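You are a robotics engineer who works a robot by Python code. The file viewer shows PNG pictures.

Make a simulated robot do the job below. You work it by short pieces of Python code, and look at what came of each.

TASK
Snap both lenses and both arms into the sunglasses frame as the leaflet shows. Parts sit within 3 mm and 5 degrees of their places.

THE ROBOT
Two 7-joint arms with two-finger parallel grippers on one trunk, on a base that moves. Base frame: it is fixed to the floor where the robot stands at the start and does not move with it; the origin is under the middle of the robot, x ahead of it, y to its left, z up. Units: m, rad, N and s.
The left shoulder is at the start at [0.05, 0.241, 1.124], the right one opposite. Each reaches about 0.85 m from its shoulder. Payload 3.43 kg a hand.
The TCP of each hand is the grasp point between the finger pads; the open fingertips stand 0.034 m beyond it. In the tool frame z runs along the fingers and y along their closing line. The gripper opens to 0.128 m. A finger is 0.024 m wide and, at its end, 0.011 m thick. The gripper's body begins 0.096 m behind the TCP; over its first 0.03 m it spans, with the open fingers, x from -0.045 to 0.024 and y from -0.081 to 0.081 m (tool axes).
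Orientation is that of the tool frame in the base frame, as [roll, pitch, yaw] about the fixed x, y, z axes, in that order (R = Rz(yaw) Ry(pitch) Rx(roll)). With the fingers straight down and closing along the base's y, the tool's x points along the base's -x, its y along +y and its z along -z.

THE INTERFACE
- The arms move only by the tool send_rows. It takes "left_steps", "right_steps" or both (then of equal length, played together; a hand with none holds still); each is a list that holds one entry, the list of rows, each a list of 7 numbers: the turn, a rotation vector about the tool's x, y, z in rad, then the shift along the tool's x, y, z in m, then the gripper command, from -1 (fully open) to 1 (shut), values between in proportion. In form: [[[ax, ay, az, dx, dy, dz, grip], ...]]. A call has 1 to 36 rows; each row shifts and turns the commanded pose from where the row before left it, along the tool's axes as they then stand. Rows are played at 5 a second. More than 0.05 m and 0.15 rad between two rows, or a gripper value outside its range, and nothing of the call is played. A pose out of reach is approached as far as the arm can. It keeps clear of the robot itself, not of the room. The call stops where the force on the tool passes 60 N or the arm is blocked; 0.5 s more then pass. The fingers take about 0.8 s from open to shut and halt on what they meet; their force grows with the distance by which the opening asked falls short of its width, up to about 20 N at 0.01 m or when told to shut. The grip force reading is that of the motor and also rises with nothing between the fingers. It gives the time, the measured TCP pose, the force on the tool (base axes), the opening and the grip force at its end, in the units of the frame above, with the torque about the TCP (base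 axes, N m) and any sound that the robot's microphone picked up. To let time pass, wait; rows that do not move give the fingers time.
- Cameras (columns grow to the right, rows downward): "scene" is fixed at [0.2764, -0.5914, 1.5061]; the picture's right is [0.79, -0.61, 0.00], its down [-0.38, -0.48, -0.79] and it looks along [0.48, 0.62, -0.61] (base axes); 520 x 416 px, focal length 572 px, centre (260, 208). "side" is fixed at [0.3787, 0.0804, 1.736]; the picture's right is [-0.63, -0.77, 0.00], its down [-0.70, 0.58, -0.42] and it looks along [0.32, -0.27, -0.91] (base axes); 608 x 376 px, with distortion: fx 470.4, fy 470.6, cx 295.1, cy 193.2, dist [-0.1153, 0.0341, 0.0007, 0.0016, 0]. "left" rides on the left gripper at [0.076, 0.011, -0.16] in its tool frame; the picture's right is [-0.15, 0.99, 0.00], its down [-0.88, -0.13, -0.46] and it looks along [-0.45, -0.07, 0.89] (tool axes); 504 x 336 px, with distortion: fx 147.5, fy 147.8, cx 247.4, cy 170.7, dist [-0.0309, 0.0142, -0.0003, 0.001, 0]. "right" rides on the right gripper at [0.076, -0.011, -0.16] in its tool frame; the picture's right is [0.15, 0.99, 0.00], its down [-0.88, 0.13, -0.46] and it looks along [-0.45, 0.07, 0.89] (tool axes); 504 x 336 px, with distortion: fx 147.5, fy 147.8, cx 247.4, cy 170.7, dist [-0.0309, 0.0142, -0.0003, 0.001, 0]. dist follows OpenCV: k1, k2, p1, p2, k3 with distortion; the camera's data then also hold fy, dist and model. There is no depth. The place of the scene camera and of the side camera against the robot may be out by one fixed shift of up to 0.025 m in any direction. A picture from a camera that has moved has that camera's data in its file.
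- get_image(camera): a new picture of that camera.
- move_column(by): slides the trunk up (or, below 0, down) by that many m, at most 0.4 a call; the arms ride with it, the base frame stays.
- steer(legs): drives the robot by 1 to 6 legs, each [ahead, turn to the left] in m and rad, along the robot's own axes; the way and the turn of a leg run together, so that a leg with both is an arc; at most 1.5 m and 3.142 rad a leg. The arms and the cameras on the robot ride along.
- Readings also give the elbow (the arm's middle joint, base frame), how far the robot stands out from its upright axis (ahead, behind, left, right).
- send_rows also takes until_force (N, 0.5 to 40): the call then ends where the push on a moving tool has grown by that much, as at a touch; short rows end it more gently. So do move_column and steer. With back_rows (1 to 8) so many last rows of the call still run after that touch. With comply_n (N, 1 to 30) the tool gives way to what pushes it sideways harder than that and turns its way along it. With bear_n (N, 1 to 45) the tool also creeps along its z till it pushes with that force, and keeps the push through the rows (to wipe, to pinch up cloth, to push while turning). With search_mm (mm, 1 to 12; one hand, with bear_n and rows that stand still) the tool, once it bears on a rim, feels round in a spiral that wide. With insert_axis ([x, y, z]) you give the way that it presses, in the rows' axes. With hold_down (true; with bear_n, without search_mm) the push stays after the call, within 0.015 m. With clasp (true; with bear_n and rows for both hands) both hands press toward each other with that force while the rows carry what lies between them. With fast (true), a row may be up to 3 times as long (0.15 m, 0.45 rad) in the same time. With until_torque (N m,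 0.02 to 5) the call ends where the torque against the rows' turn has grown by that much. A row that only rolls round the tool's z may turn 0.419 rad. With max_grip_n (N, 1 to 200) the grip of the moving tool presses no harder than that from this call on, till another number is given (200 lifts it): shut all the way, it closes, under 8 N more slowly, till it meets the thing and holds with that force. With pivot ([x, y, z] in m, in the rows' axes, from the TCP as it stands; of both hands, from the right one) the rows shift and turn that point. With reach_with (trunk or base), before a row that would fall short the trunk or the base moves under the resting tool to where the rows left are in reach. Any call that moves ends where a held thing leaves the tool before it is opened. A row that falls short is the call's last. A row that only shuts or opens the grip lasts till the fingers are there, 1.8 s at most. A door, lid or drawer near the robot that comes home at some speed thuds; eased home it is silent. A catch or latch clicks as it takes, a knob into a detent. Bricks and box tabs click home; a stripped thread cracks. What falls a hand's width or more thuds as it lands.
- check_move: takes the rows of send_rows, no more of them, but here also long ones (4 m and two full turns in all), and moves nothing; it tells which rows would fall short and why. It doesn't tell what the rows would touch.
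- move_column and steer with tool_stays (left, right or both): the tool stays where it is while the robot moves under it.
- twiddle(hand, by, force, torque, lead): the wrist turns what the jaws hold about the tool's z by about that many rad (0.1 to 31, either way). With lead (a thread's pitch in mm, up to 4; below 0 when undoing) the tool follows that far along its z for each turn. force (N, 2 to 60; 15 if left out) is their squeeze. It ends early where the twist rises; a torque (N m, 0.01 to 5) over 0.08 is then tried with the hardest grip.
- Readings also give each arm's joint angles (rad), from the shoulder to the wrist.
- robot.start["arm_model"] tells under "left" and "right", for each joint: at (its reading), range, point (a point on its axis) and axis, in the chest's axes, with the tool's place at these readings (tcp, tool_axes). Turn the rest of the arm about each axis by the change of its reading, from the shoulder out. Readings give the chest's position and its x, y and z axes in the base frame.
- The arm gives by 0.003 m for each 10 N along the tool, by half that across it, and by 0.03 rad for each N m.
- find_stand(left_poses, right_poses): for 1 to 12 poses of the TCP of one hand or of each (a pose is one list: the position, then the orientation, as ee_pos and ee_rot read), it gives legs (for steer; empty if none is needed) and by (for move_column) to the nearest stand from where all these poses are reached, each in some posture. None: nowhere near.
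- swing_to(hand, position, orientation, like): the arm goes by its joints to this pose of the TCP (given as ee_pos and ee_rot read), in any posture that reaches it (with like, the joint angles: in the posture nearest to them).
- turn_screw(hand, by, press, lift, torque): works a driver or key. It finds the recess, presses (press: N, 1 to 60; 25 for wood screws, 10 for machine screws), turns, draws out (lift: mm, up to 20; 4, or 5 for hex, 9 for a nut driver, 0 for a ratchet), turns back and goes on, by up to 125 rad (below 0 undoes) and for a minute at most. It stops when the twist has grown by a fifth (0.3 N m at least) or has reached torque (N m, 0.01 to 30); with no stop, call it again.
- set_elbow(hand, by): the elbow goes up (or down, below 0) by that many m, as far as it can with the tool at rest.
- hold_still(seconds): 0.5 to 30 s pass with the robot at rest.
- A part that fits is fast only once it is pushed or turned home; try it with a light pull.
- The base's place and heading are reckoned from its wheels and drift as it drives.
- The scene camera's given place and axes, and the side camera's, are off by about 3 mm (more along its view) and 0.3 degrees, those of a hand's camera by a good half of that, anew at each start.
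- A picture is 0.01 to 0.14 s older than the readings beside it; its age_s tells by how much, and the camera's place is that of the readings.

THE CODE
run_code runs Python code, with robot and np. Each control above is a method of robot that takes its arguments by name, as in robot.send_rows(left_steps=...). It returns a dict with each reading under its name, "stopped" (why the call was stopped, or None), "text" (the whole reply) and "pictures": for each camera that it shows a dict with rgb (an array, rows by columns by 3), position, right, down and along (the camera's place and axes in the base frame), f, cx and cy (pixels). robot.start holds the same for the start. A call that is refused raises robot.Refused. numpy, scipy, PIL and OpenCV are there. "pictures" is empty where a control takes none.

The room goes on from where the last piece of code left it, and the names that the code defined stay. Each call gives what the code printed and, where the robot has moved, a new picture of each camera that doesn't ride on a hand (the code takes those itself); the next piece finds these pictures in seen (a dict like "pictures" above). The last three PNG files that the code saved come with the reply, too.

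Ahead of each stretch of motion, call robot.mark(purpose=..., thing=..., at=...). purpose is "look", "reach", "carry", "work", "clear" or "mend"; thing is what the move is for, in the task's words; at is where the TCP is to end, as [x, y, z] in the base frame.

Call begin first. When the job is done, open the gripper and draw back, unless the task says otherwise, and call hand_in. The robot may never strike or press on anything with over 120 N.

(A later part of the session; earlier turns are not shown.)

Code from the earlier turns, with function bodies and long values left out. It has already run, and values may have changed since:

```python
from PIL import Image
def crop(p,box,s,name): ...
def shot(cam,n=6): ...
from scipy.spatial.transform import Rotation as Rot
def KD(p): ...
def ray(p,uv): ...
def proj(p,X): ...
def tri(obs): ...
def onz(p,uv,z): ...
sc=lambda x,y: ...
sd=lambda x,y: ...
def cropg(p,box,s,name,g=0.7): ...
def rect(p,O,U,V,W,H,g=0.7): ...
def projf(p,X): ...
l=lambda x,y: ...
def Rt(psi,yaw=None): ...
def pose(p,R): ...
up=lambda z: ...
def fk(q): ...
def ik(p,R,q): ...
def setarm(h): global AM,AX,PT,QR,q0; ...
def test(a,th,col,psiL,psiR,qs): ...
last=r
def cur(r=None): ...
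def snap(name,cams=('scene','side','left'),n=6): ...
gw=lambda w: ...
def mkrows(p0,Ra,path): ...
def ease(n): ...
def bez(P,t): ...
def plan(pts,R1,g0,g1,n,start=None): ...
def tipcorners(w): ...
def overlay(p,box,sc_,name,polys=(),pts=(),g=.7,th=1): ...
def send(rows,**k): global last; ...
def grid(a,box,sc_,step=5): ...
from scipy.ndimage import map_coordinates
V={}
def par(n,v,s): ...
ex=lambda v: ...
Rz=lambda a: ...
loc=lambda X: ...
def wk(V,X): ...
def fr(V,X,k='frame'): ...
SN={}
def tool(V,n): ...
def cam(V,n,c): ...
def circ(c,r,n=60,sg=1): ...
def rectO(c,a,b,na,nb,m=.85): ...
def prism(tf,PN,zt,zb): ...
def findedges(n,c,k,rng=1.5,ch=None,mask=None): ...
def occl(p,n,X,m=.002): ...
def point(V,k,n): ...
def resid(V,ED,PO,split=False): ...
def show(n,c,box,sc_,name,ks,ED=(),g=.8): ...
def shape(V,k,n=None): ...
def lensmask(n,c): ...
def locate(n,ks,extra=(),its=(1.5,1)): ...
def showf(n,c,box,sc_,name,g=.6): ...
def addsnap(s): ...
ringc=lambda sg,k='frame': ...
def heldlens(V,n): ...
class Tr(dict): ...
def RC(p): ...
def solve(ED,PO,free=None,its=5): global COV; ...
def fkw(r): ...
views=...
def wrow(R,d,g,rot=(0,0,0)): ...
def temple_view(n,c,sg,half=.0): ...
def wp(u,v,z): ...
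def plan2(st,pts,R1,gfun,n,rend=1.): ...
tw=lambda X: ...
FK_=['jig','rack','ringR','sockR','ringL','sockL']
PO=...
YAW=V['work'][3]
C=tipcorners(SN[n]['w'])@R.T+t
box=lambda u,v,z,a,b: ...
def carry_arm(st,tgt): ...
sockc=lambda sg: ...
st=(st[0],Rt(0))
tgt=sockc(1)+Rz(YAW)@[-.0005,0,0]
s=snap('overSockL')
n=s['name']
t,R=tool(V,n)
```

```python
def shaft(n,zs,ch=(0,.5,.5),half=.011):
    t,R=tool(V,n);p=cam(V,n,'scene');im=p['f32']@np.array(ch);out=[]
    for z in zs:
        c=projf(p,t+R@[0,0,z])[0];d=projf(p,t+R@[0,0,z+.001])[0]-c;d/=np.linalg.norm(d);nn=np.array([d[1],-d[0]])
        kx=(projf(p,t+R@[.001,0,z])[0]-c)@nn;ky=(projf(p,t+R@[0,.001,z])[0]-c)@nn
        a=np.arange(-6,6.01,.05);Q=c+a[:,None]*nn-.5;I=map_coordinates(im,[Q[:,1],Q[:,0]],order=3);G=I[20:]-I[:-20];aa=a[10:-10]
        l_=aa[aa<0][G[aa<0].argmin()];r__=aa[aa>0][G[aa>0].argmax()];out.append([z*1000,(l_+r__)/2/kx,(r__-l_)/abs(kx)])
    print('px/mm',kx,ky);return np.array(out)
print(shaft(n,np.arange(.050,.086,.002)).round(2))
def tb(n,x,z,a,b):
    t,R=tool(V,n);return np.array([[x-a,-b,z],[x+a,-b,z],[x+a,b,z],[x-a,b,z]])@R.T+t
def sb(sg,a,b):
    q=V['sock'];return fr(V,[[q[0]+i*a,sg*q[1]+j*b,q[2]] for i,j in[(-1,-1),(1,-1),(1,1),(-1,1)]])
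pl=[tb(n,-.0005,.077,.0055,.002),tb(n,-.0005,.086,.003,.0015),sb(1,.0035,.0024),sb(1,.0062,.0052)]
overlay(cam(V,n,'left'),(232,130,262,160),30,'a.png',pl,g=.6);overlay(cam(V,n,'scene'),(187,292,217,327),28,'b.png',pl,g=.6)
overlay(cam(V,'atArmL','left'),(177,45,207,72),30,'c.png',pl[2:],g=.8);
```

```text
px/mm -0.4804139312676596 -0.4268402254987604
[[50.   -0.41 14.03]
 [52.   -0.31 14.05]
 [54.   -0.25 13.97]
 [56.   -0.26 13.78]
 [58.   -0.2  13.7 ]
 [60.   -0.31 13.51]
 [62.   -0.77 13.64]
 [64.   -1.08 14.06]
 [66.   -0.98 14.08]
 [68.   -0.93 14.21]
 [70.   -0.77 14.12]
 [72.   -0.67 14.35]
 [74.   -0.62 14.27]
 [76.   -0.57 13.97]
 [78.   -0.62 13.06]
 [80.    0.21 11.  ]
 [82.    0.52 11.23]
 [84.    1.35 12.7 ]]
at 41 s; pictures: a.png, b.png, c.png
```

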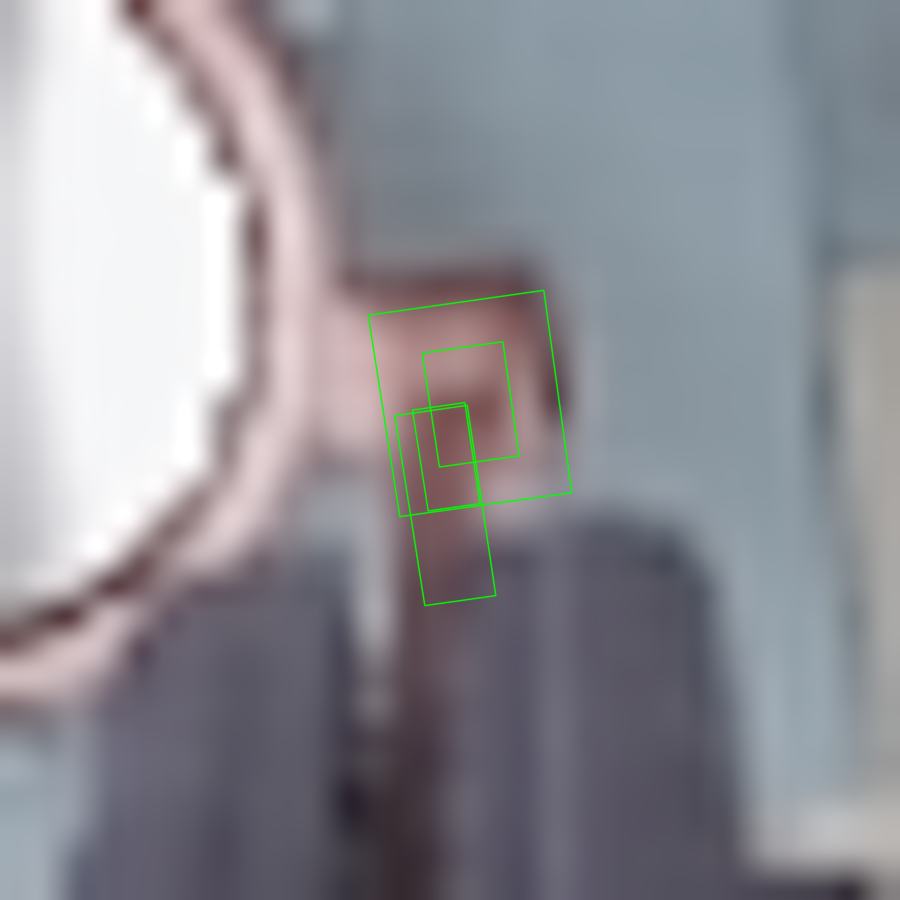

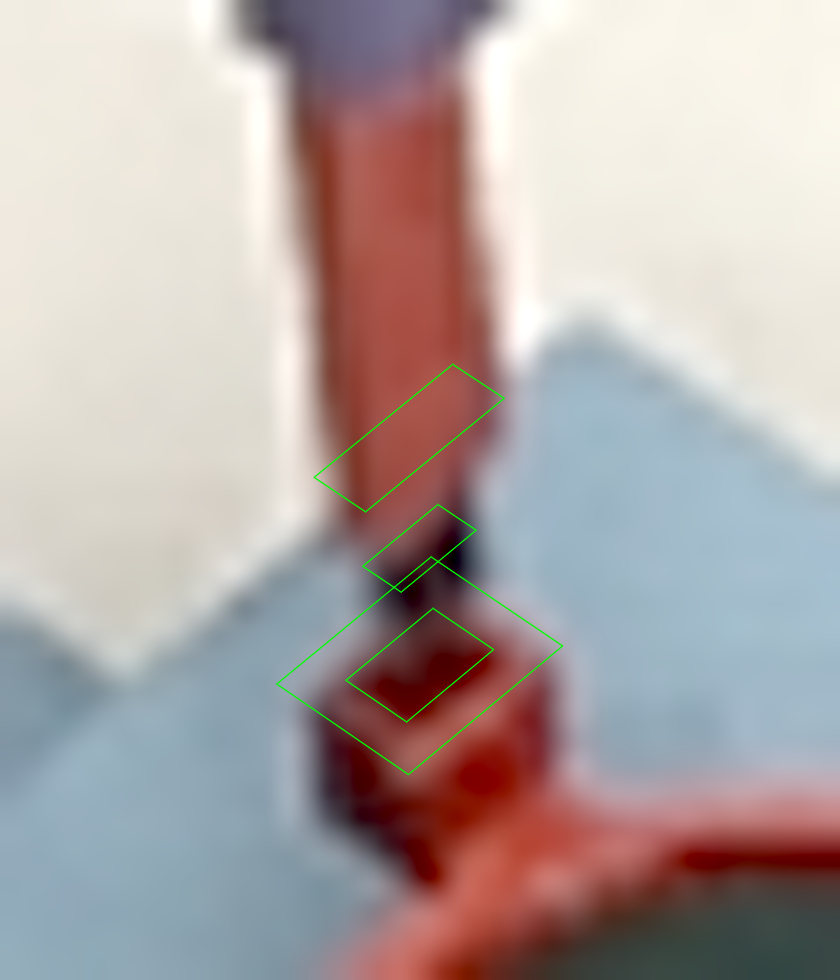

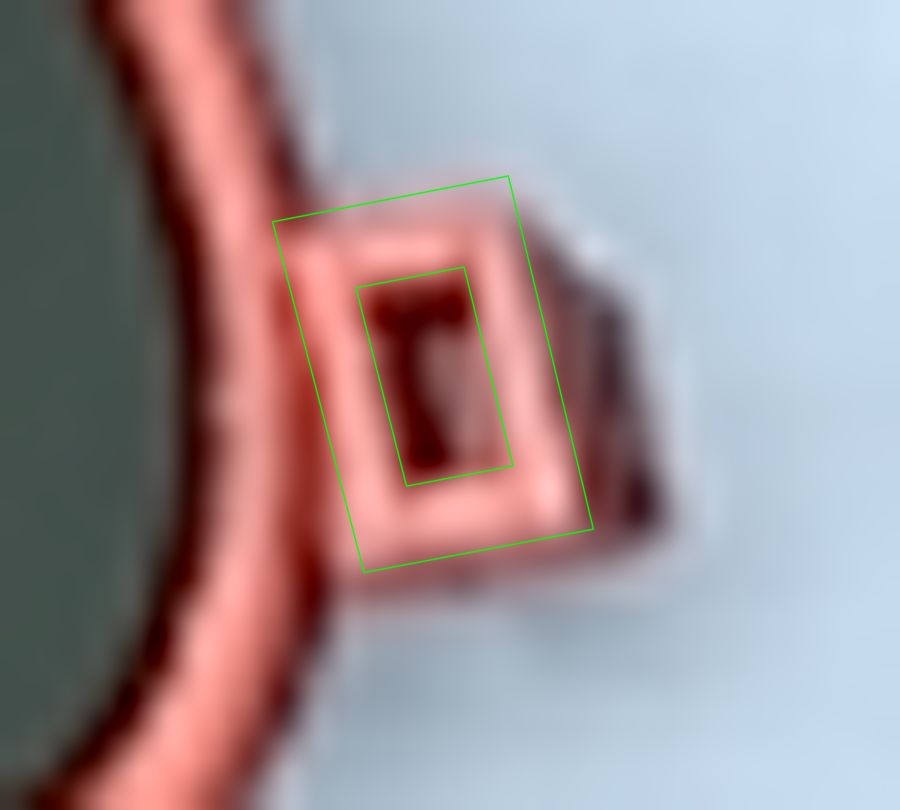

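```python
TIP=np.array([-.0006,0,.089])
t,R=tool(V,'overSockL');d=sockc(1)-(t+R@TIP);print(d)
send([wrow(R,[d[0],d[1],-.003],1),wrow(R,[0,0,-.0025],1)])
s=snap('mouthL');addsnap(s);n=s['name']
E=locate(n,['jig','rack','ringR','sockR','ringL']);t,R=tool(V,n);print(tw(t+R@TIP),tw(sockc(1)),Rot.from_matrix(Rt(0).T@R).as_rotvec())
print(shaft(n,np.arange(.050,.078,.002))[:,1].mean())
pl=[tb(n,TIP[0],.0805,.0055,.002),tb(n,TIP[0],.089,.003,.0015),sb(1,.0035,.0024)]
a=overlay(cam(V,n,'left'),(232,130,262,165),22,None,pl,g=.6);b=overlay(cam(V,n,'scene'),(187,292,217,327),22,None,pl,g=.6);Image.fromarray(np.hstack([a,b])).save('a.png')
```

```text
[ 0.      0.0014 -0.008 ]
clock: 41.4
left_ee_pos: [0.584, -0.0528, 0.8974]
left_ee_rot: [-3.138, -0.002, -2.912]
left_ft_force: [-0.1, -0.9, 0.6]
left_moment: [0.02, -0.02, 0.04]
left_gripper_width: 0.0035
left_gripper_force: 19.3
left_joint angles: [1.674, 1.258, -1.66, 2.236, -1.541, 1.553, -1.23]
left_elbow: [0.5994, 0.2483, 1.1351]
left joints allow a turn about the tool's z of: [1.745, -4.189]
robot x, y, heading: [0.1329, -0.0483, -0.704]
chest position: [0.129, -0.0487, 1.126]
cam in tool [ 0.075   0.0117 -0.158 ] [-0.3505 -0.4063  1.6805] fk-p [ 0.     -0.0003 -0.0006]
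cost 39.94920020255908 166 corr [ 0.0002  0.0007 -0.0002  0.0002 -0.0004 -0.0001] tool [ 0.5843 -0.0523  0.8967]
[0.0109 0.0672 0.0185] [0.0103 0.0677 0.0151] [ 0.0046  0.0009 -0.0021]
px/mm -0.4814428500745803 -0.42688805446736033
-0.77262320700827
at 41 s; pictures: scene, side, a.png
```

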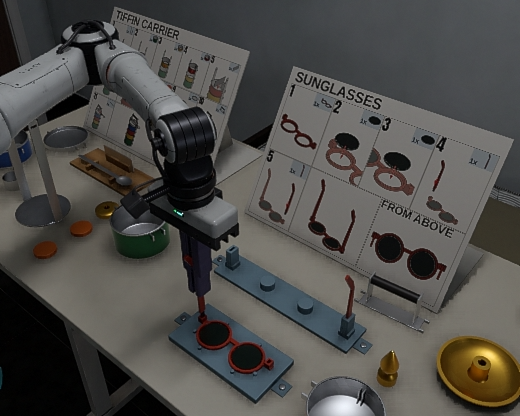

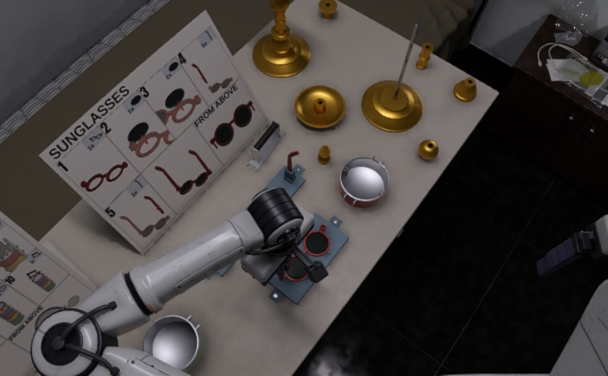

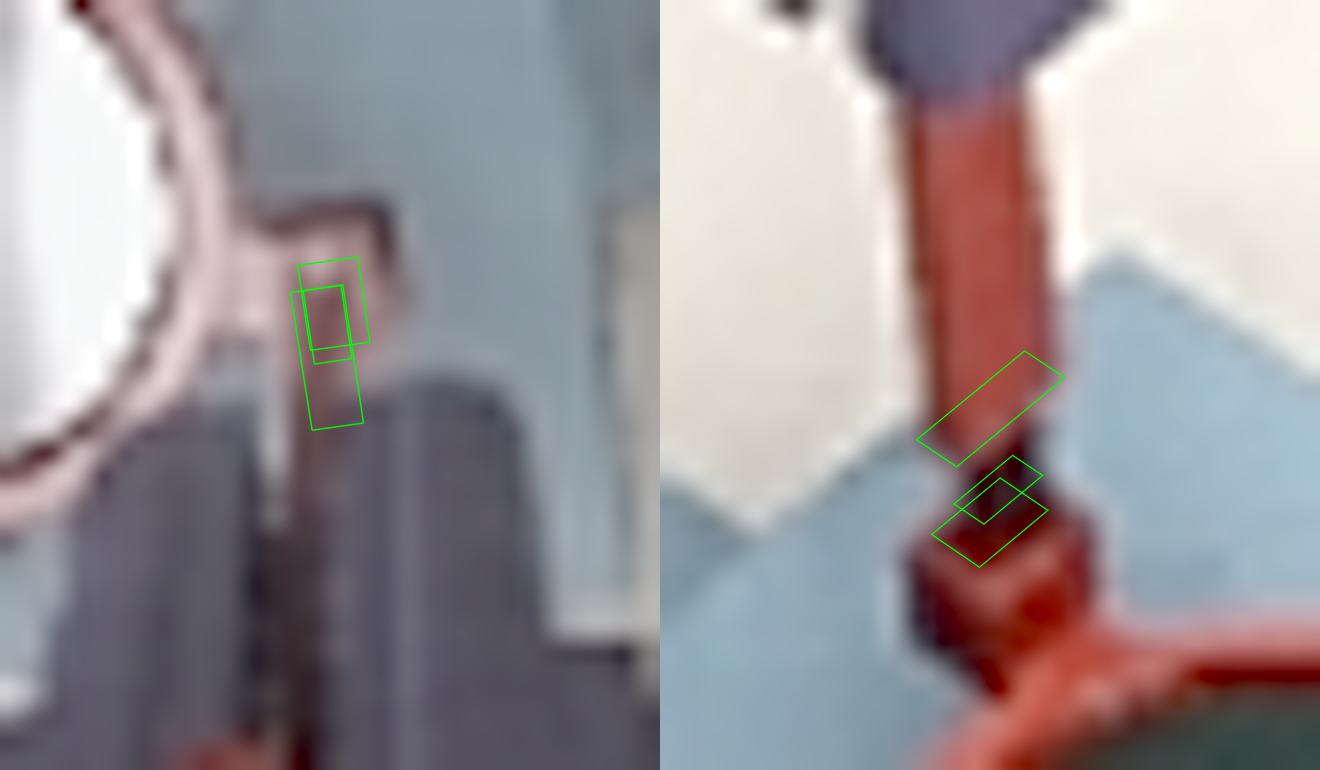

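```python
t,R=tool(V,'mouthL');d=Rz(YAW)@[-.0006,.0004,0]
robot.mark(purpose='work',thing='left arm of the sunglasses',at=[.5837,-.0521,.884])
send([wrow(R,[d[0],d[1],-.001],1)]+[wrow(R,[0,0,-.0015],1)]*10,until_force=4)
s=snap('inL');addsnap(s);n=s['name']
E=locate(n,['jig','rack','ringR','sockR','ringL']);t,R=tool(V,n);print(tw(t+R@TIP),tw(sockc(1)),Rot.from_matrix(Rt(0).T@R).as_rotvec())
def two(n,sg,pl=()):
    bs=(187,292,217,327) if sg>0 else (254,337,284,372)
    a=overlay(cam(V,n,'left'),(232,130,262,165),22,None,pl,g=.6);b=overlay(cam(V,n,'scene'),bs,22,None,pl,g=.6);Image.fromarray(np.hstack([a,b])).save('a.png')
two(n,1)
```

```text
clock: 43.9
left_ee_pos: [0.5824, -0.0515, 0.887]
left_ee_rot: [-3.138, -0.002, -2.912]
left_ft_force: [0.7, 1.3, 1.4]
left_moment: [-0.02, 0.04, 0.0]
left_gripper_width: 0.0035
left_gripper_force: 20.0
left_joint angles: [1.648, 1.258, -1.67, 2.239, -1.567, 1.532, -1.227]
left_elbow: [0.5966, 0.2459, 1.1343]
left joints allow a turn about the tool's z of: [1.745, -4.189]
robot x, y, heading: [0.1329, -0.0483, -0.704]
chest position: [0.1289, -0.0486, 1.1259]
heard: snap
stopped in row 10 (left hand): the force on the tool changed by as much as was asked; the commanded pose now lies on the row's line, as far along as the tool got
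cam in tool [ 0.0761  0.01   -0.1595] [-0.3488 -0.4073  1.682 ] fk-p [ 0.0003 -0.001  -0.0007]
cost 38.8122016400501 159 corr [ 0.0002 -0.0001 -0.     -0.0008 -0.0009 -0.0011] tool [ 0.5829 -0.0525  0.8864]
[0.0094 0.0674 0.0082] [0.0103 0.0677 0.0151] [ 0.0042  0.0014 -0.0009]
at 44 s; pictures: scene, side, a.png
```

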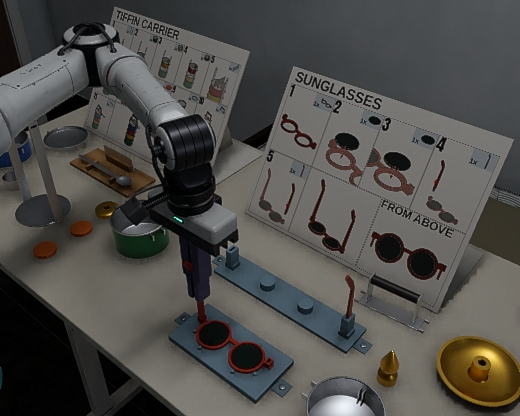

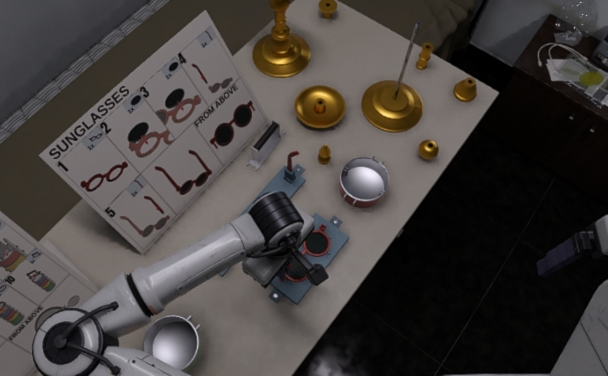

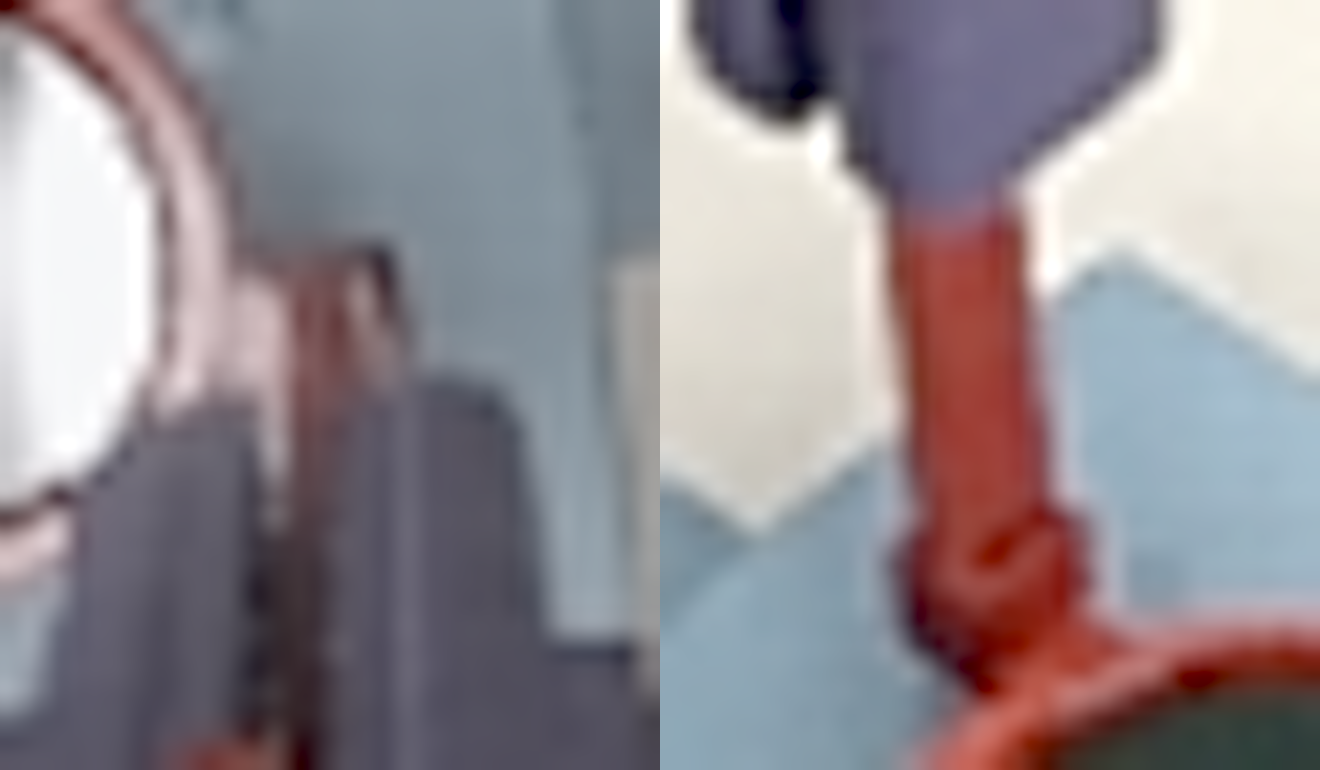

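```python
t,R=tool(V,'inL')
send([wrow(R,[0,0,-.001],1)]*6,until_force=9)
s=snap('homeL');addsnap(s);n=s['name']
E=locate(n,['jig','rack']);t,R=tool(V,n);print(tw(t+R@TIP))
send([wrow(R,[0,0,.001],1)]*3,until_force=5)
s=snap('pullL');addsnap(s);n=s['name']
E=locate(n,['jig','rack']);t,R=tool(V,n);print(tw(t+R@TIP))
Image.fromarray(np.hstack([cropg(SN[k]['scene'],(185,290,285,385),8,None,.6) for k in['homeL','pullL']])).save('a.png')
d=np.abs(SN['homeL']['scene']['f32']-SN['pullL']['scene']['f32']);cropg({'f32':d},(185,290,285,385),8,'b.png',.8);
```

```text
clock: 45.5
left_ee_pos: [0.5825, -0.0516, 0.887]
left_ee_rot: [-3.138, -0.002, -2.912]
left_ft_force: [0.1, 0.2, 0.9]
left_moment: [-0.01, 0.02, 0.03]
left_gripper_width: 0.0035
left_gripper_force: 19.8
left_joint angles: [1.646, 1.258, -1.667, 2.239, -1.567, 1.532, -1.227]
left_elbow: [0.5966, 0.2459, 1.1343]
left joints allow a turn about the tool's z of: [1.745, -4.189]
robot x, y, heading: [0.1329, -0.0484, -0.704]
chest position: [0.1289, -0.0486, 1.1259]
stopped in row 5 (left hand): the force on the tool changed by as much as was asked; the commanded pose now lies on the row's line, as far along as the tool got
cam in tool [ 0.0762  0.0102 -0.1595] [-0.3485 -0.4075  1.6818] fk-p [ 0.0003 -0.0013 -0.0005]
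cost 8.711956743746054 77 corr [ 0.0003 -0.0002 -0.     -0.0003 -0.0003 -0.0001] tool [ 0.583  -0.0528  0.8866]
[0.0094 0.067  0.0083]
clock: 46.3
left_ee_pos: [0.5826, -0.0517, 0.8887]
left_ee_rot: [-3.138, -0.002, -2.912]
left_ft_force: [0.4, 0.4, -0.9]
left_moment: [0.02, 0.03, -0.03]
left_gripper_width: 0.0035
left_gripper_force: 19.5
left_joint angles: [1.649, 1.258, -1.663, 2.241, -1.562, 1.539, -1.225]
left_elbow: [0.5967, 0.2494, 1.1299]
left joints allow a turn about the tool's z of: [1.745, -4.189]
robot x, y, heading: [0.1329, -0.0483, -0.704]
chest position: [0.129, -0.0486, 1.1259]
cam in tool [ 0.0754  0.0106 -0.159 ] [-0.3507 -0.4049  1.6824] fk-p [-0.0003 -0.0006 -0.0002]
cost 11.706795058144543 75 corr [ 0.0003 -0.0004  0.0004 -0.0009 -0.0006 -0.0001] tool [ 0.5826 -0.0526  0.8889]
[0.0092 0.0674 0.0107]
at 46 s; pictures: scene, side, a.png, b.png
```

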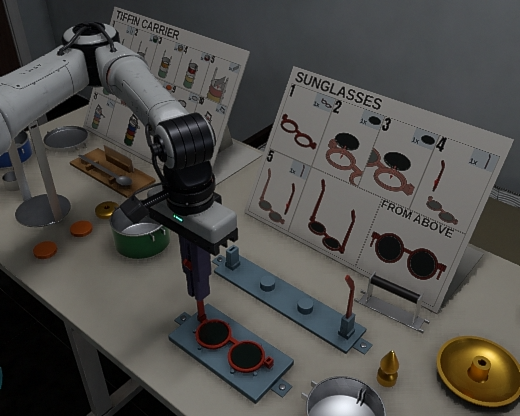

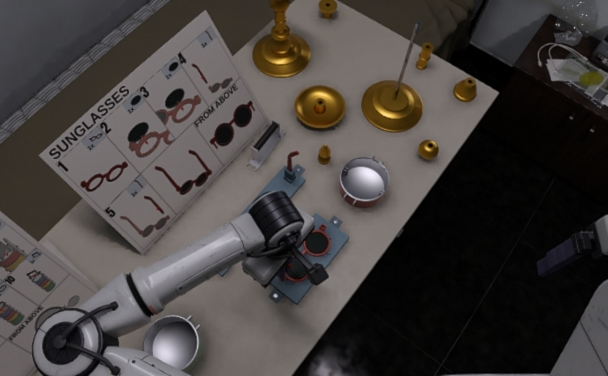

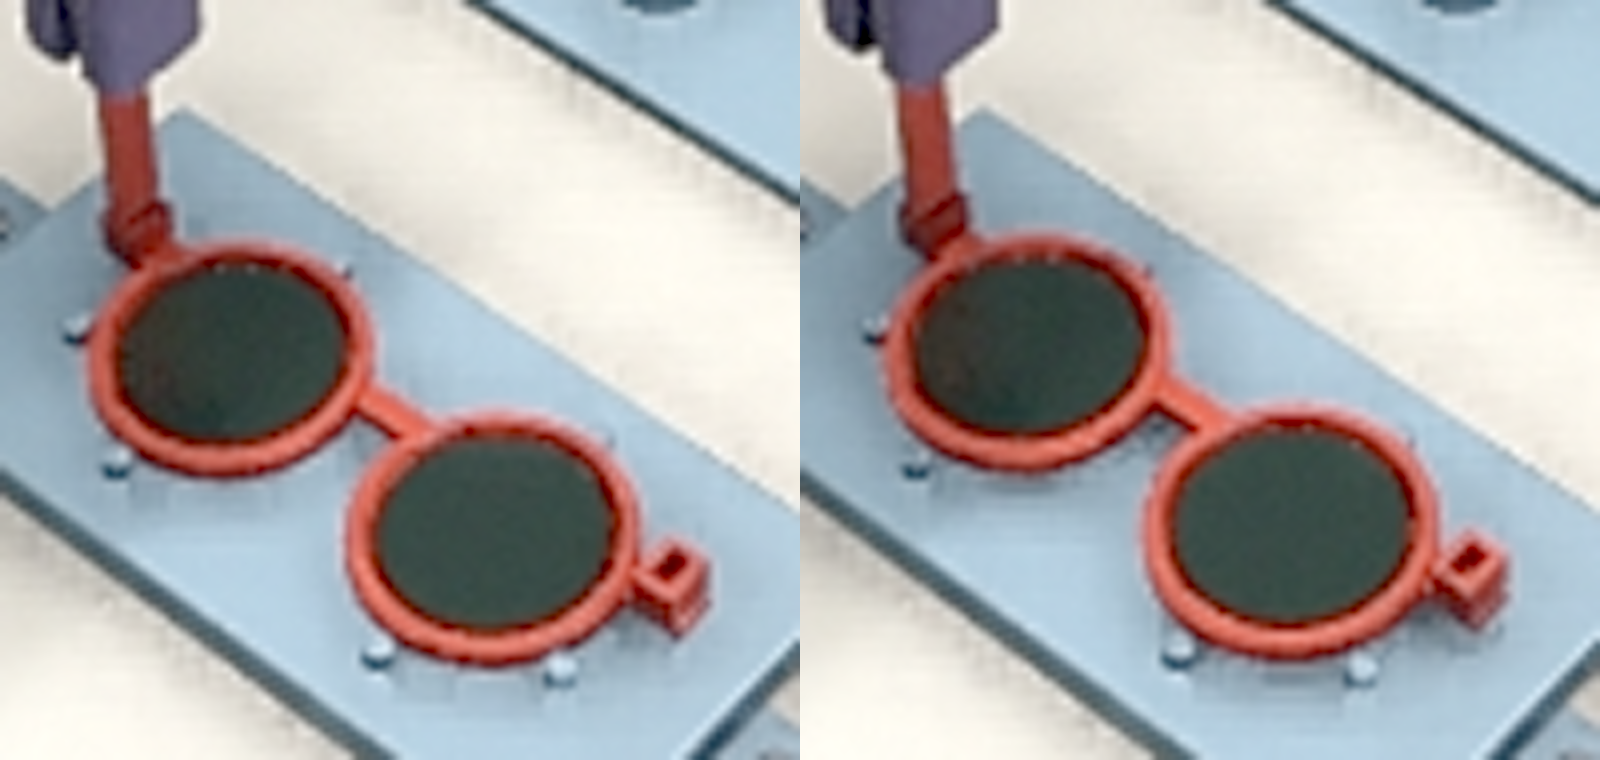

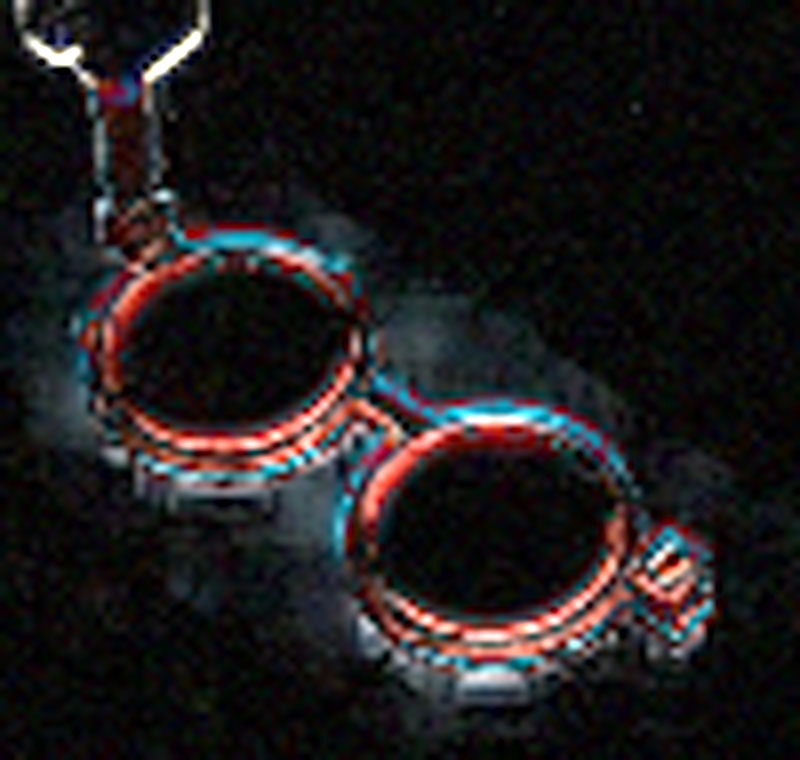

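```python
t,R=tool(V,'pullL')
send([wrow(R,[0,0,-.001],1)]*4,until_force=1.5)
s=snap('downL');addsnap(s);n=s['name']
E=locate(n,['jig','rack']);t,R=tool(V,n);print(tw(t+R@TIP))
a=tw(t);st=(t,Rt(0));tgt=wp(.1395,-.1202,.879)
rows,path=plan2(st,[wp(.05,a[1],.892),wp(.075,a[1],.9),wp(.06,-.12,.9),wp(.07,-.12,.895),wp(.10,-.12,.885),tgt],Rt(0),lambda t:gw(.034),15)
for p_,R_,g_ in path:print(tw(p_))
ck=robot.check_move(left_steps=[rows])['text'];print(ck)
```

```text
clock: 47.8
left_ee_pos: [0.583, -0.0526, 0.8867]
left_ee_rot: [-3.138, -0.002, -2.912]
left_ft_force: [-0.5, 0.2, -0.3]
left_moment: [0.01, 0.04, 0.01]
left_gripper_width: 0.0035
left_gripper_force: 20.0
left_joint angles: [1.644, 1.258, -1.665, 2.239, -1.567, 1.532, -1.227]
left_elbow: [0.5987, 0.2507, 1.1321]
left joints allow a turn about the tool's z of: [1.745, -4.189]
robot x, y, heading: [0.1329, -0.0483, -0.704]
chest position: [0.129, -0.0486, 1.126]
stopped in row 4 (left hand): the force on the tool changed by as much as was asked; the commanded pose now lies on the row's line, as far along as the tool got
cam in tool [ 0.0751  0.0114 -0.1586] [-0.3503 -0.404   1.6821] fk-p [-0.0003 -0.0004 -0.0002]
cost 10.495538910792277 74 corr [ 0.0003  0.0003  0.0001  0.     -0.0005  0.0003] tool [ 0.5831 -0.0526  0.8867]
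[0.0095 0.0671 0.0084]
max row 0.0 0.0333
[0.0172 0.0674 0.0986]
[0.0275 0.0658 0.1002]
[0.0383 0.0598 0.1022]
[0.0481 0.0461 0.1043]
[0.056  0.0234 0.1061]
[ 0.0619 -0.0068  0.1071]
[ 0.0667 -0.0397  0.1072]
[ 0.0717 -0.07    0.1062]
[ 0.0782 -0.0934  0.1043]
[ 0.0868 -0.1084  0.1016]
[ 0.0974 -0.1161  0.0986]
[ 0.1092 -0.1192  0.0956]
[ 0.121 -0.12   0.093]
[ 0.1315 -0.1202  0.091 ]
[ 0.1395 -0.1202  0.0897]
every row is in reach
at 48 s; pictures: scene, side
```

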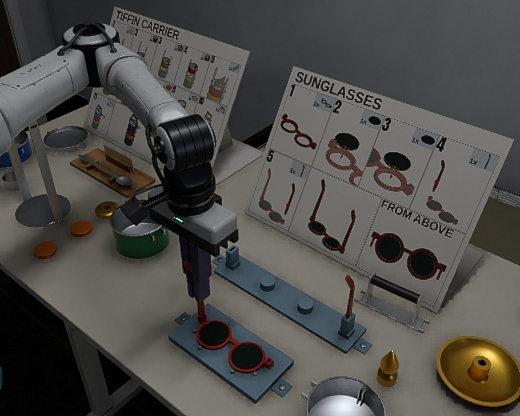

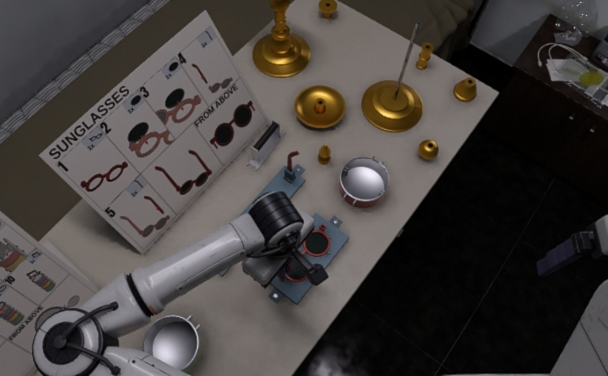

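```python
robot.mark(purpose='clear',thing='left arm of the sunglasses',at=[float(x) for x in path[2][0]])
send([[0,0,0,0,0,0,gw(.034)]])
assert last['left_gripper_width']>.02
robot.mark(purpose='reach',thing='right arm of the sunglasses',at=[float(x) for x in tgt])
send(rows)
s=snap('atArmR');addsnap(s);n=s['name']
par('frame2',V['frame'],[.002,.002,.02]);s['frame']='frame2'
E=locate(n,['jig','rack','ringR','sockR','ringL'],extra=['frame2']);t,R=tool(V,n);print(tw(t),Rot.from_matrix(Rt(0).T@R).as_rotvec(),V['frame2'])
show(n,'left',(180,0,480,230),5,'a.png',FK_,E)
C=tipcorners(SN[n]['w'])@R.T+t
overlay(cam(V,n,'left'),(215,130,280,190),16,'b.png',[C[:4],C[4:],box(.14,-.1202,.04,.0055,.002),box(.14,-.1202,.1,.0035,.002)],[wk(V,V['p_tipR'])]);
```

```text
clock: 48.5
left_ee_pos: [0.583, -0.0527, 0.8867]
left_ee_rot: [-3.138, -0.002, -2.912]
left_ft_force: [-0.1, -0.3, 0.2]
left_mean force: [-0.18, -0.1, 0.05]
left_moment: [-0.02, -0.03, 0.0]
left_gripper_width: 0.0346
left_gripper_force: 0.1
left_joint angles: [1.644, 1.258, -1.665, 2.239, -1.567, 1.532, -1.227]
left_elbow: [0.5987, 0.2507, 1.1321]
left joints allow a turn about the tool's z of: [1.745, -4.189]
robot x, y, heading: [0.1329, -0.0483, -0.704]
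chest position: [0.129, -0.0486, 1.126]
clock: 52.0
left_ee_pos: [0.7531, -0.2046, 0.8797]
left_ee_rot: [-3.138, -0.004, -2.912]
left_ft_force: [0.4, -0.3, 0.3]
left_moment: [0.01, 0.0, 0.0]
left_gripper_width: 0.0346
left_gripper_force: 0.1
left_joint angles: [1.592, 0.667, -1.644, 1.187, -1.529, 1.517, -1.689]
left_elbow: [0.634, 0.0735, 1.1309]
left joints allow a turn about the tool's z of: [1.222, -4.712]
robot x, y, heading: [0.1329, -0.0483, -0.704]
chest position: [0.129, -0.0486, 1.1257]
cam in tool [ 0.0768  0.0111 -0.1579] [-0.3504 -0.4073  1.6806] fk-p [-0.0005 -0.0009 -0.0001]
cost 27.89449061430407 208 corr [-0.0003 -0.     -0.0001 -0.0009  0.0005  0.    ] tool [ 0.7524 -0.2053  0.8795]
[ 0.1397 -0.1194  0.0902] [ 0.005   0.004  -0.0016] [ 0.0001 -0.0001  0.0063]
at 52 s; pictures: scene, side, a.png, b.png
```

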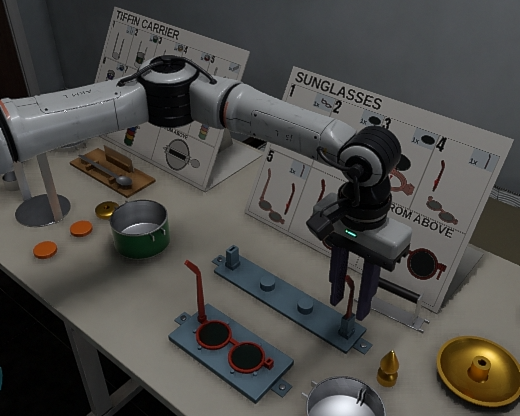

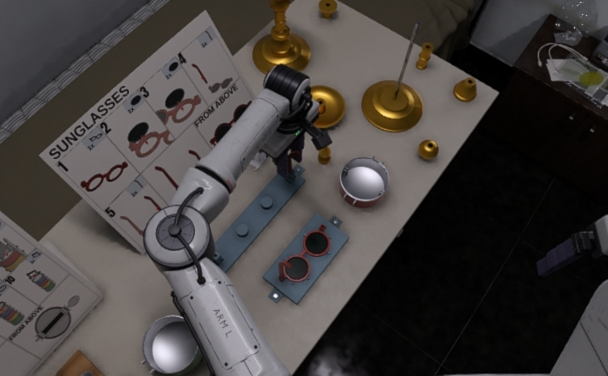

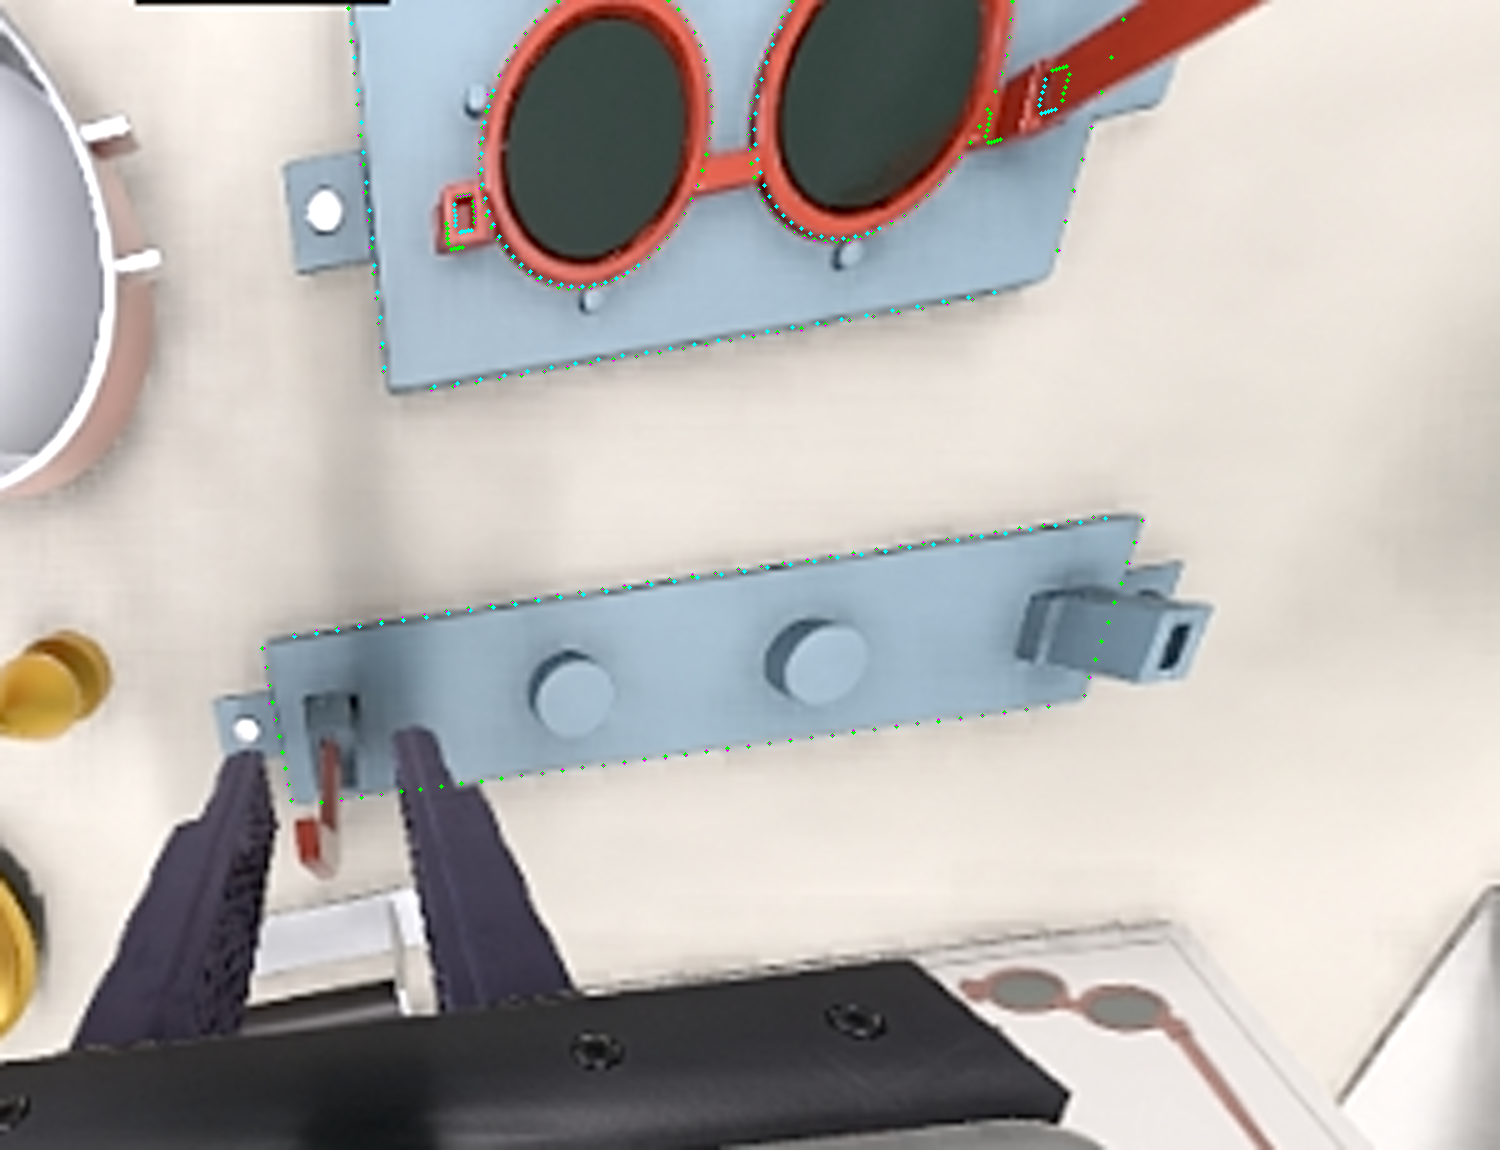

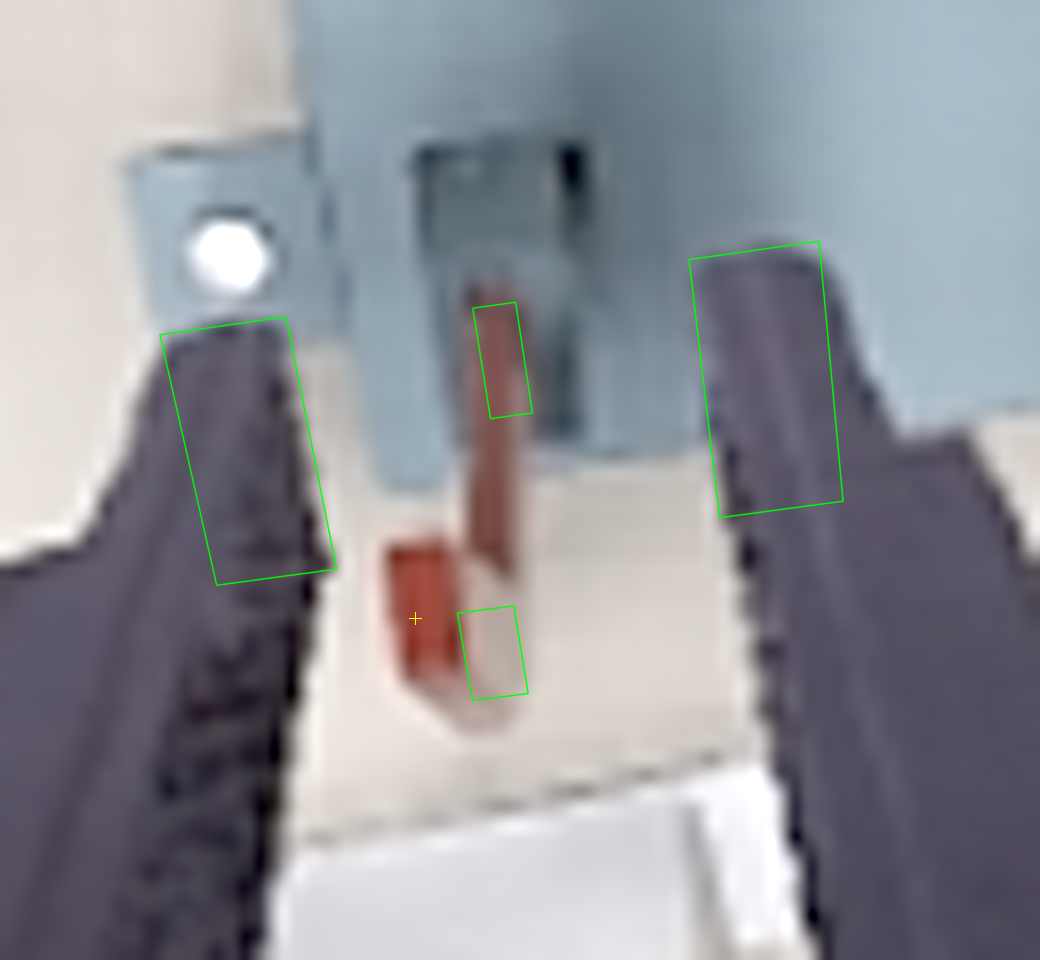

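```python
send([[0,0,0,0,-.0008,.001,gw(.016)],[0,0,0,0,0,0,1],[0,0,0,0,0,0,1]])
assert .002<last['left_gripper_width']<.005
s=snap('gripArmR');addsnap(s);n=s['name'];s['frame']='frame2'
E=locate(n,['jig','rack','ringR','sockR','ringL'],extra=['frame2']);t,R=tool(V,n);print(tw(t),Rot.from_matrix(Rt(0).T@R).as_rotvec(),V['frame2'])
assert np.linalg.norm(last['left_mean force'])<4
TIPR=np.array([-.0006+(tw(t)[0]-.1393),0,.089+(tw(t)[2]-.0891)]);print(TIPR)
sockc=lambda sg:fr(V,[V['sock'][0],sg*V['sock'][1],V['sock'][2]],'frame2')[0]
tgt=sockc(-1)-Rt(0)@TIPR+up(.006)
robot.mark(purpose='carry',thing='right arm of the sunglasses',at=[float(x) for x in tgt-up(.013)])
send(carry_arm((t,Rt(0)),tgt));print(tgt)
s=snap('overSockR');addsnap(s);n=s['name'];s['frame']='frame2'
E=locate(n,['jig','rack','ringR','ringL']);t,R=tool(V,n);print(tw(t+R@TIPR),tw(sockc(-1)),Rot.from_matrix(Rt(0).T@R).as_rotvec())
print(shaft(n,np.arange(.050,.080,.002)).round(2))
def sb(sg,a,b):
    q=V['sock'];return fr(V,[[q[0]+i*a,sg*q[1]+j*b,q[2]] for i,j in[(-1,-1),(1,-1),(1,1),(-1,1)]],'frame2')
two(n,-1,[tb(n,TIPR[0],TIPR[2]-.008,.0055,.002),tb(n,TIPR[0],TIPR[2],.003,.0015),sb(-1,.0035,.0024)])
```

```text
clock: 53.0
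left_ee_pos: [0.7518, -0.2057, 0.8779]
left_ee_rot: [-3.138, -0.004, -2.912]
left_ft_force: [0.1, 0.8, -0.4]
left_mean force: [0.17, 0.18, -0.32]
left_moment: [0.01, -0.02, -0.01]
left_gripper_width: 0.0036
left_gripper_force: 20.3
left_joint angles: [1.588, 0.665, -1.646, 1.187, -1.531, 1.513, -1.686]
left_elbow: [0.6349, 0.0744, 1.1285]
left joints allow a turn about the tool's z of: [1.222, -4.712]
robot x, y, heading: [0.1329, -0.0483, -0.704]
chest position: [0.129, -0.0486, 1.1257]
cam in tool [ 0.0757  0.0113 -0.1594] [-0.3502 -0.4063  1.6819] fk-p [ 0.0002 -0.0002 -0.001 ]
cost 27.737276203745083 204 corr [ 0.     -0.0003  0.0006 -0.0002  0.0005 -0.0001] tool [ 0.752  -0.2062  0.8777]
[ 0.139  -0.1201  0.0884] [ 0.0032  0.0034 -0.0022] [ 0.0003 -0.0002  0.0064]
[-0.0009  0.      0.0883]
[array([ 0.139, -0.12 ,  0.093]), array([ 0.139, -0.12 ,  0.103]), array([ 0.139, -0.12 ,  0.118]), array([ 0.139, -0.12 ,  0.136]), array([ 0.13 , -0.116,  0.15 ]), array([ 0.105, -0.107,  0.158]), array([ 0.076, -0.095,  0.16 ]), array([ 0.048, -0.084,  0.156]), array([ 0.028, -0.075,  0.148]), array([ 0.016, -0.071,  0.137]), array([ 0.011, -0.069,  0.125]), array([ 0.01 , -0.068,  0.115]), array([ 0.01 , -0.068,  0.109])]
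clock: 56.0
left_ee_pos: [0.6142, -0.1842, 0.8991]
left_ee_rot: [-3.139, -0.004, -2.914]
left_ft_force: [0.2, -0.4, -1.3]
left_moment: [0.0, 0.0, 0.01]
left_gripper_width: 0.0036
left_gripper_force: 20.3
left_joint angles: [1.641, 0.812, -1.639, 1.805, -1.525, 1.541, -1.216]
left_elbow: [0.6329, 0.1171, 1.1438]
left joints allow a turn about the tool's z of: [1.745, -4.189]
robot x, y, heading: [0.1329, -0.0483, -0.704]
chest position: [0.1292, -0.049, 1.1283]
[ 0.6146 -0.1847  0.8987]
cam in tool [ 0.075   0.0112 -0.159 ] [-0.3524 -0.4067  1.6795] fk-p [ 0.001  -0.0006  0.0003]
cost 29.643110889230826 160 corr [-0.      0.     -0.0003 -0.0002  0.0002  0.0001] tool [ 0.615  -0.1846  0.899 ]
[ 0.011  -0.0684  0.0214] [ 0.0109 -0.0682  0.0151] [ 0.0012  0.0036 -0.0016]
px/mm -0.42969508948875834 -0.5429679234953094
[[50.   -1.77 16.3 ]
 [52.   -1.26 15.52]
 [54.   -1.37 15.55]
 [56.   -1.43 15.68]
 [58.   -1.49 15.59]
 [60.   -1.66 15.96]
 [62.   -2.01 16.67]
 [64.   -1.44 15.32]
 [66.   -1.56 15.57]
 [68.   -1.56 15.59]
 [70.   -1.56 15.62]
 [72.   -1.62 15.52]
 [74.   -1.51 15.08]
 [76.   -0.99 13.83]
 [78.   -0.93 13.5 ]]
at 56 s; pictures: scene, side, a.png
```

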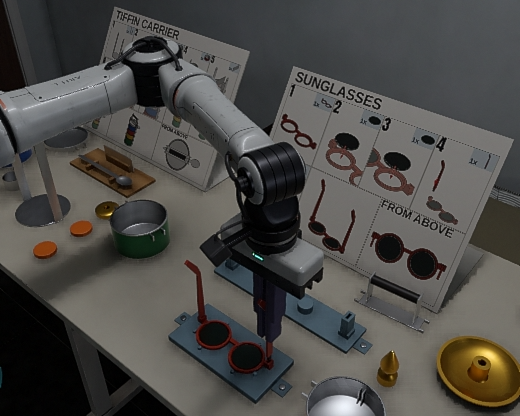

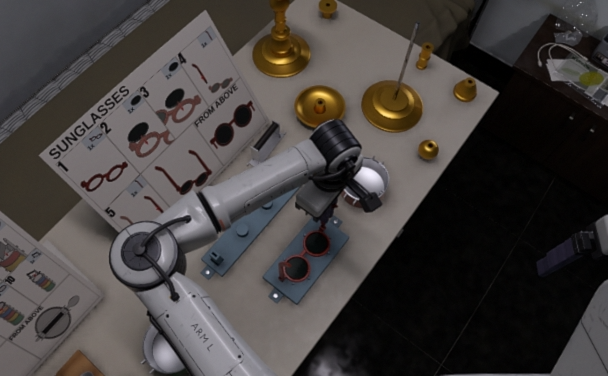

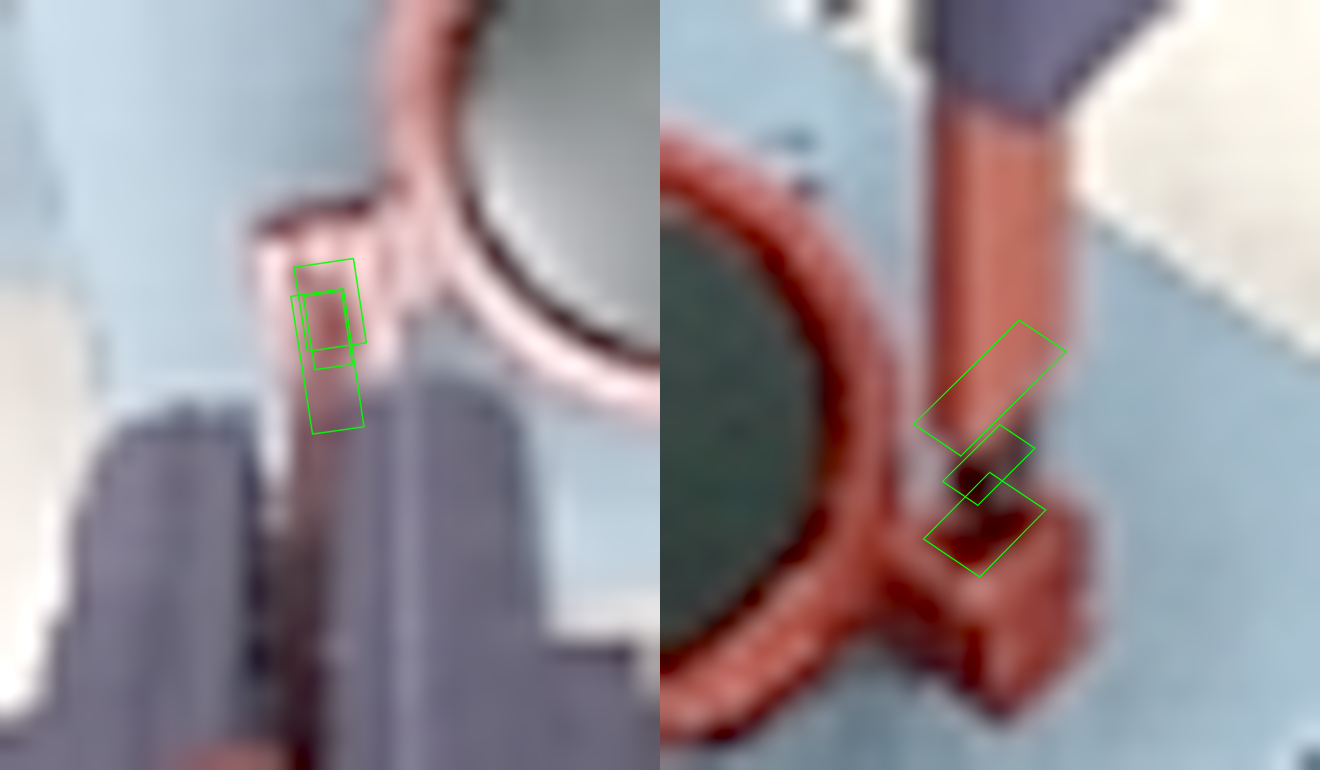

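```python
t,R=tool(V,'overSockR');d=Rz(YAW)@[-.0003,.0003,0]
robot.mark(purpose='work',thing='right arm of the sunglasses',at=[.6146,-.1845,.886])
send([wrow(R,[d[0],d[1],-.003],1),wrow(R,[0,0,-.002],1)]+[wrow(R,[0,0,-.0015],1)]*11,until_force=8)
snapped='snap' in last['text']
s=snap('homeR');addsnap(s);n=s['name'];s['frame']='frame2'
E=locate(n,['jig','rack']);t,R=tool(V,n);print(tw(t+R@TIPR),tw(sockc(-1)))
two(n,-1)
```

```text
clock: 58.9
left_ee_pos: [0.6149, -0.1849, 0.8869]
left_ee_rot: [-3.141, -0.004, -2.912]
left_ft_force: [-1.0, -0.8, 1.4]
left_moment: [0.02, 0.04, -0.03]
left_gripper_width: 0.0036
left_gripper_force: 20.1
left_joint angles: [1.616, 0.81, -1.646, 1.803, -1.546, 1.52, -1.215]
left_elbow: [0.6331, 0.1148, 1.1362]
left joints allow a turn about the tool's z of: [1.745, -4.189]
robot x, y, heading: [0.1329, -0.0483, -0.704]
chest position: [0.129, -0.049, 1.1282]
heard: snap
stopped in row 12 (left hand): the force on the tool changed by as much as was asked; the commanded pose now lies on the row's line, as far along as the tool got
cam in tool [ 0.0751  0.0109 -0.1583] [-0.3492 -0.4061  1.6831] fk-p [-0.0001 -0.0005 -0.    ]
cost 10.025279565923586 76 corr [-0.0001  0.0001 -0.0003 -0.      0.0001 -0.    ] tool [ 0.6147 -0.1852  0.8866]
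[ 0.0105 -0.0688  0.009 ] [ 0.0109 -0.0682  0.0151]
at 59 s; pictures: scene, side, a.png
```

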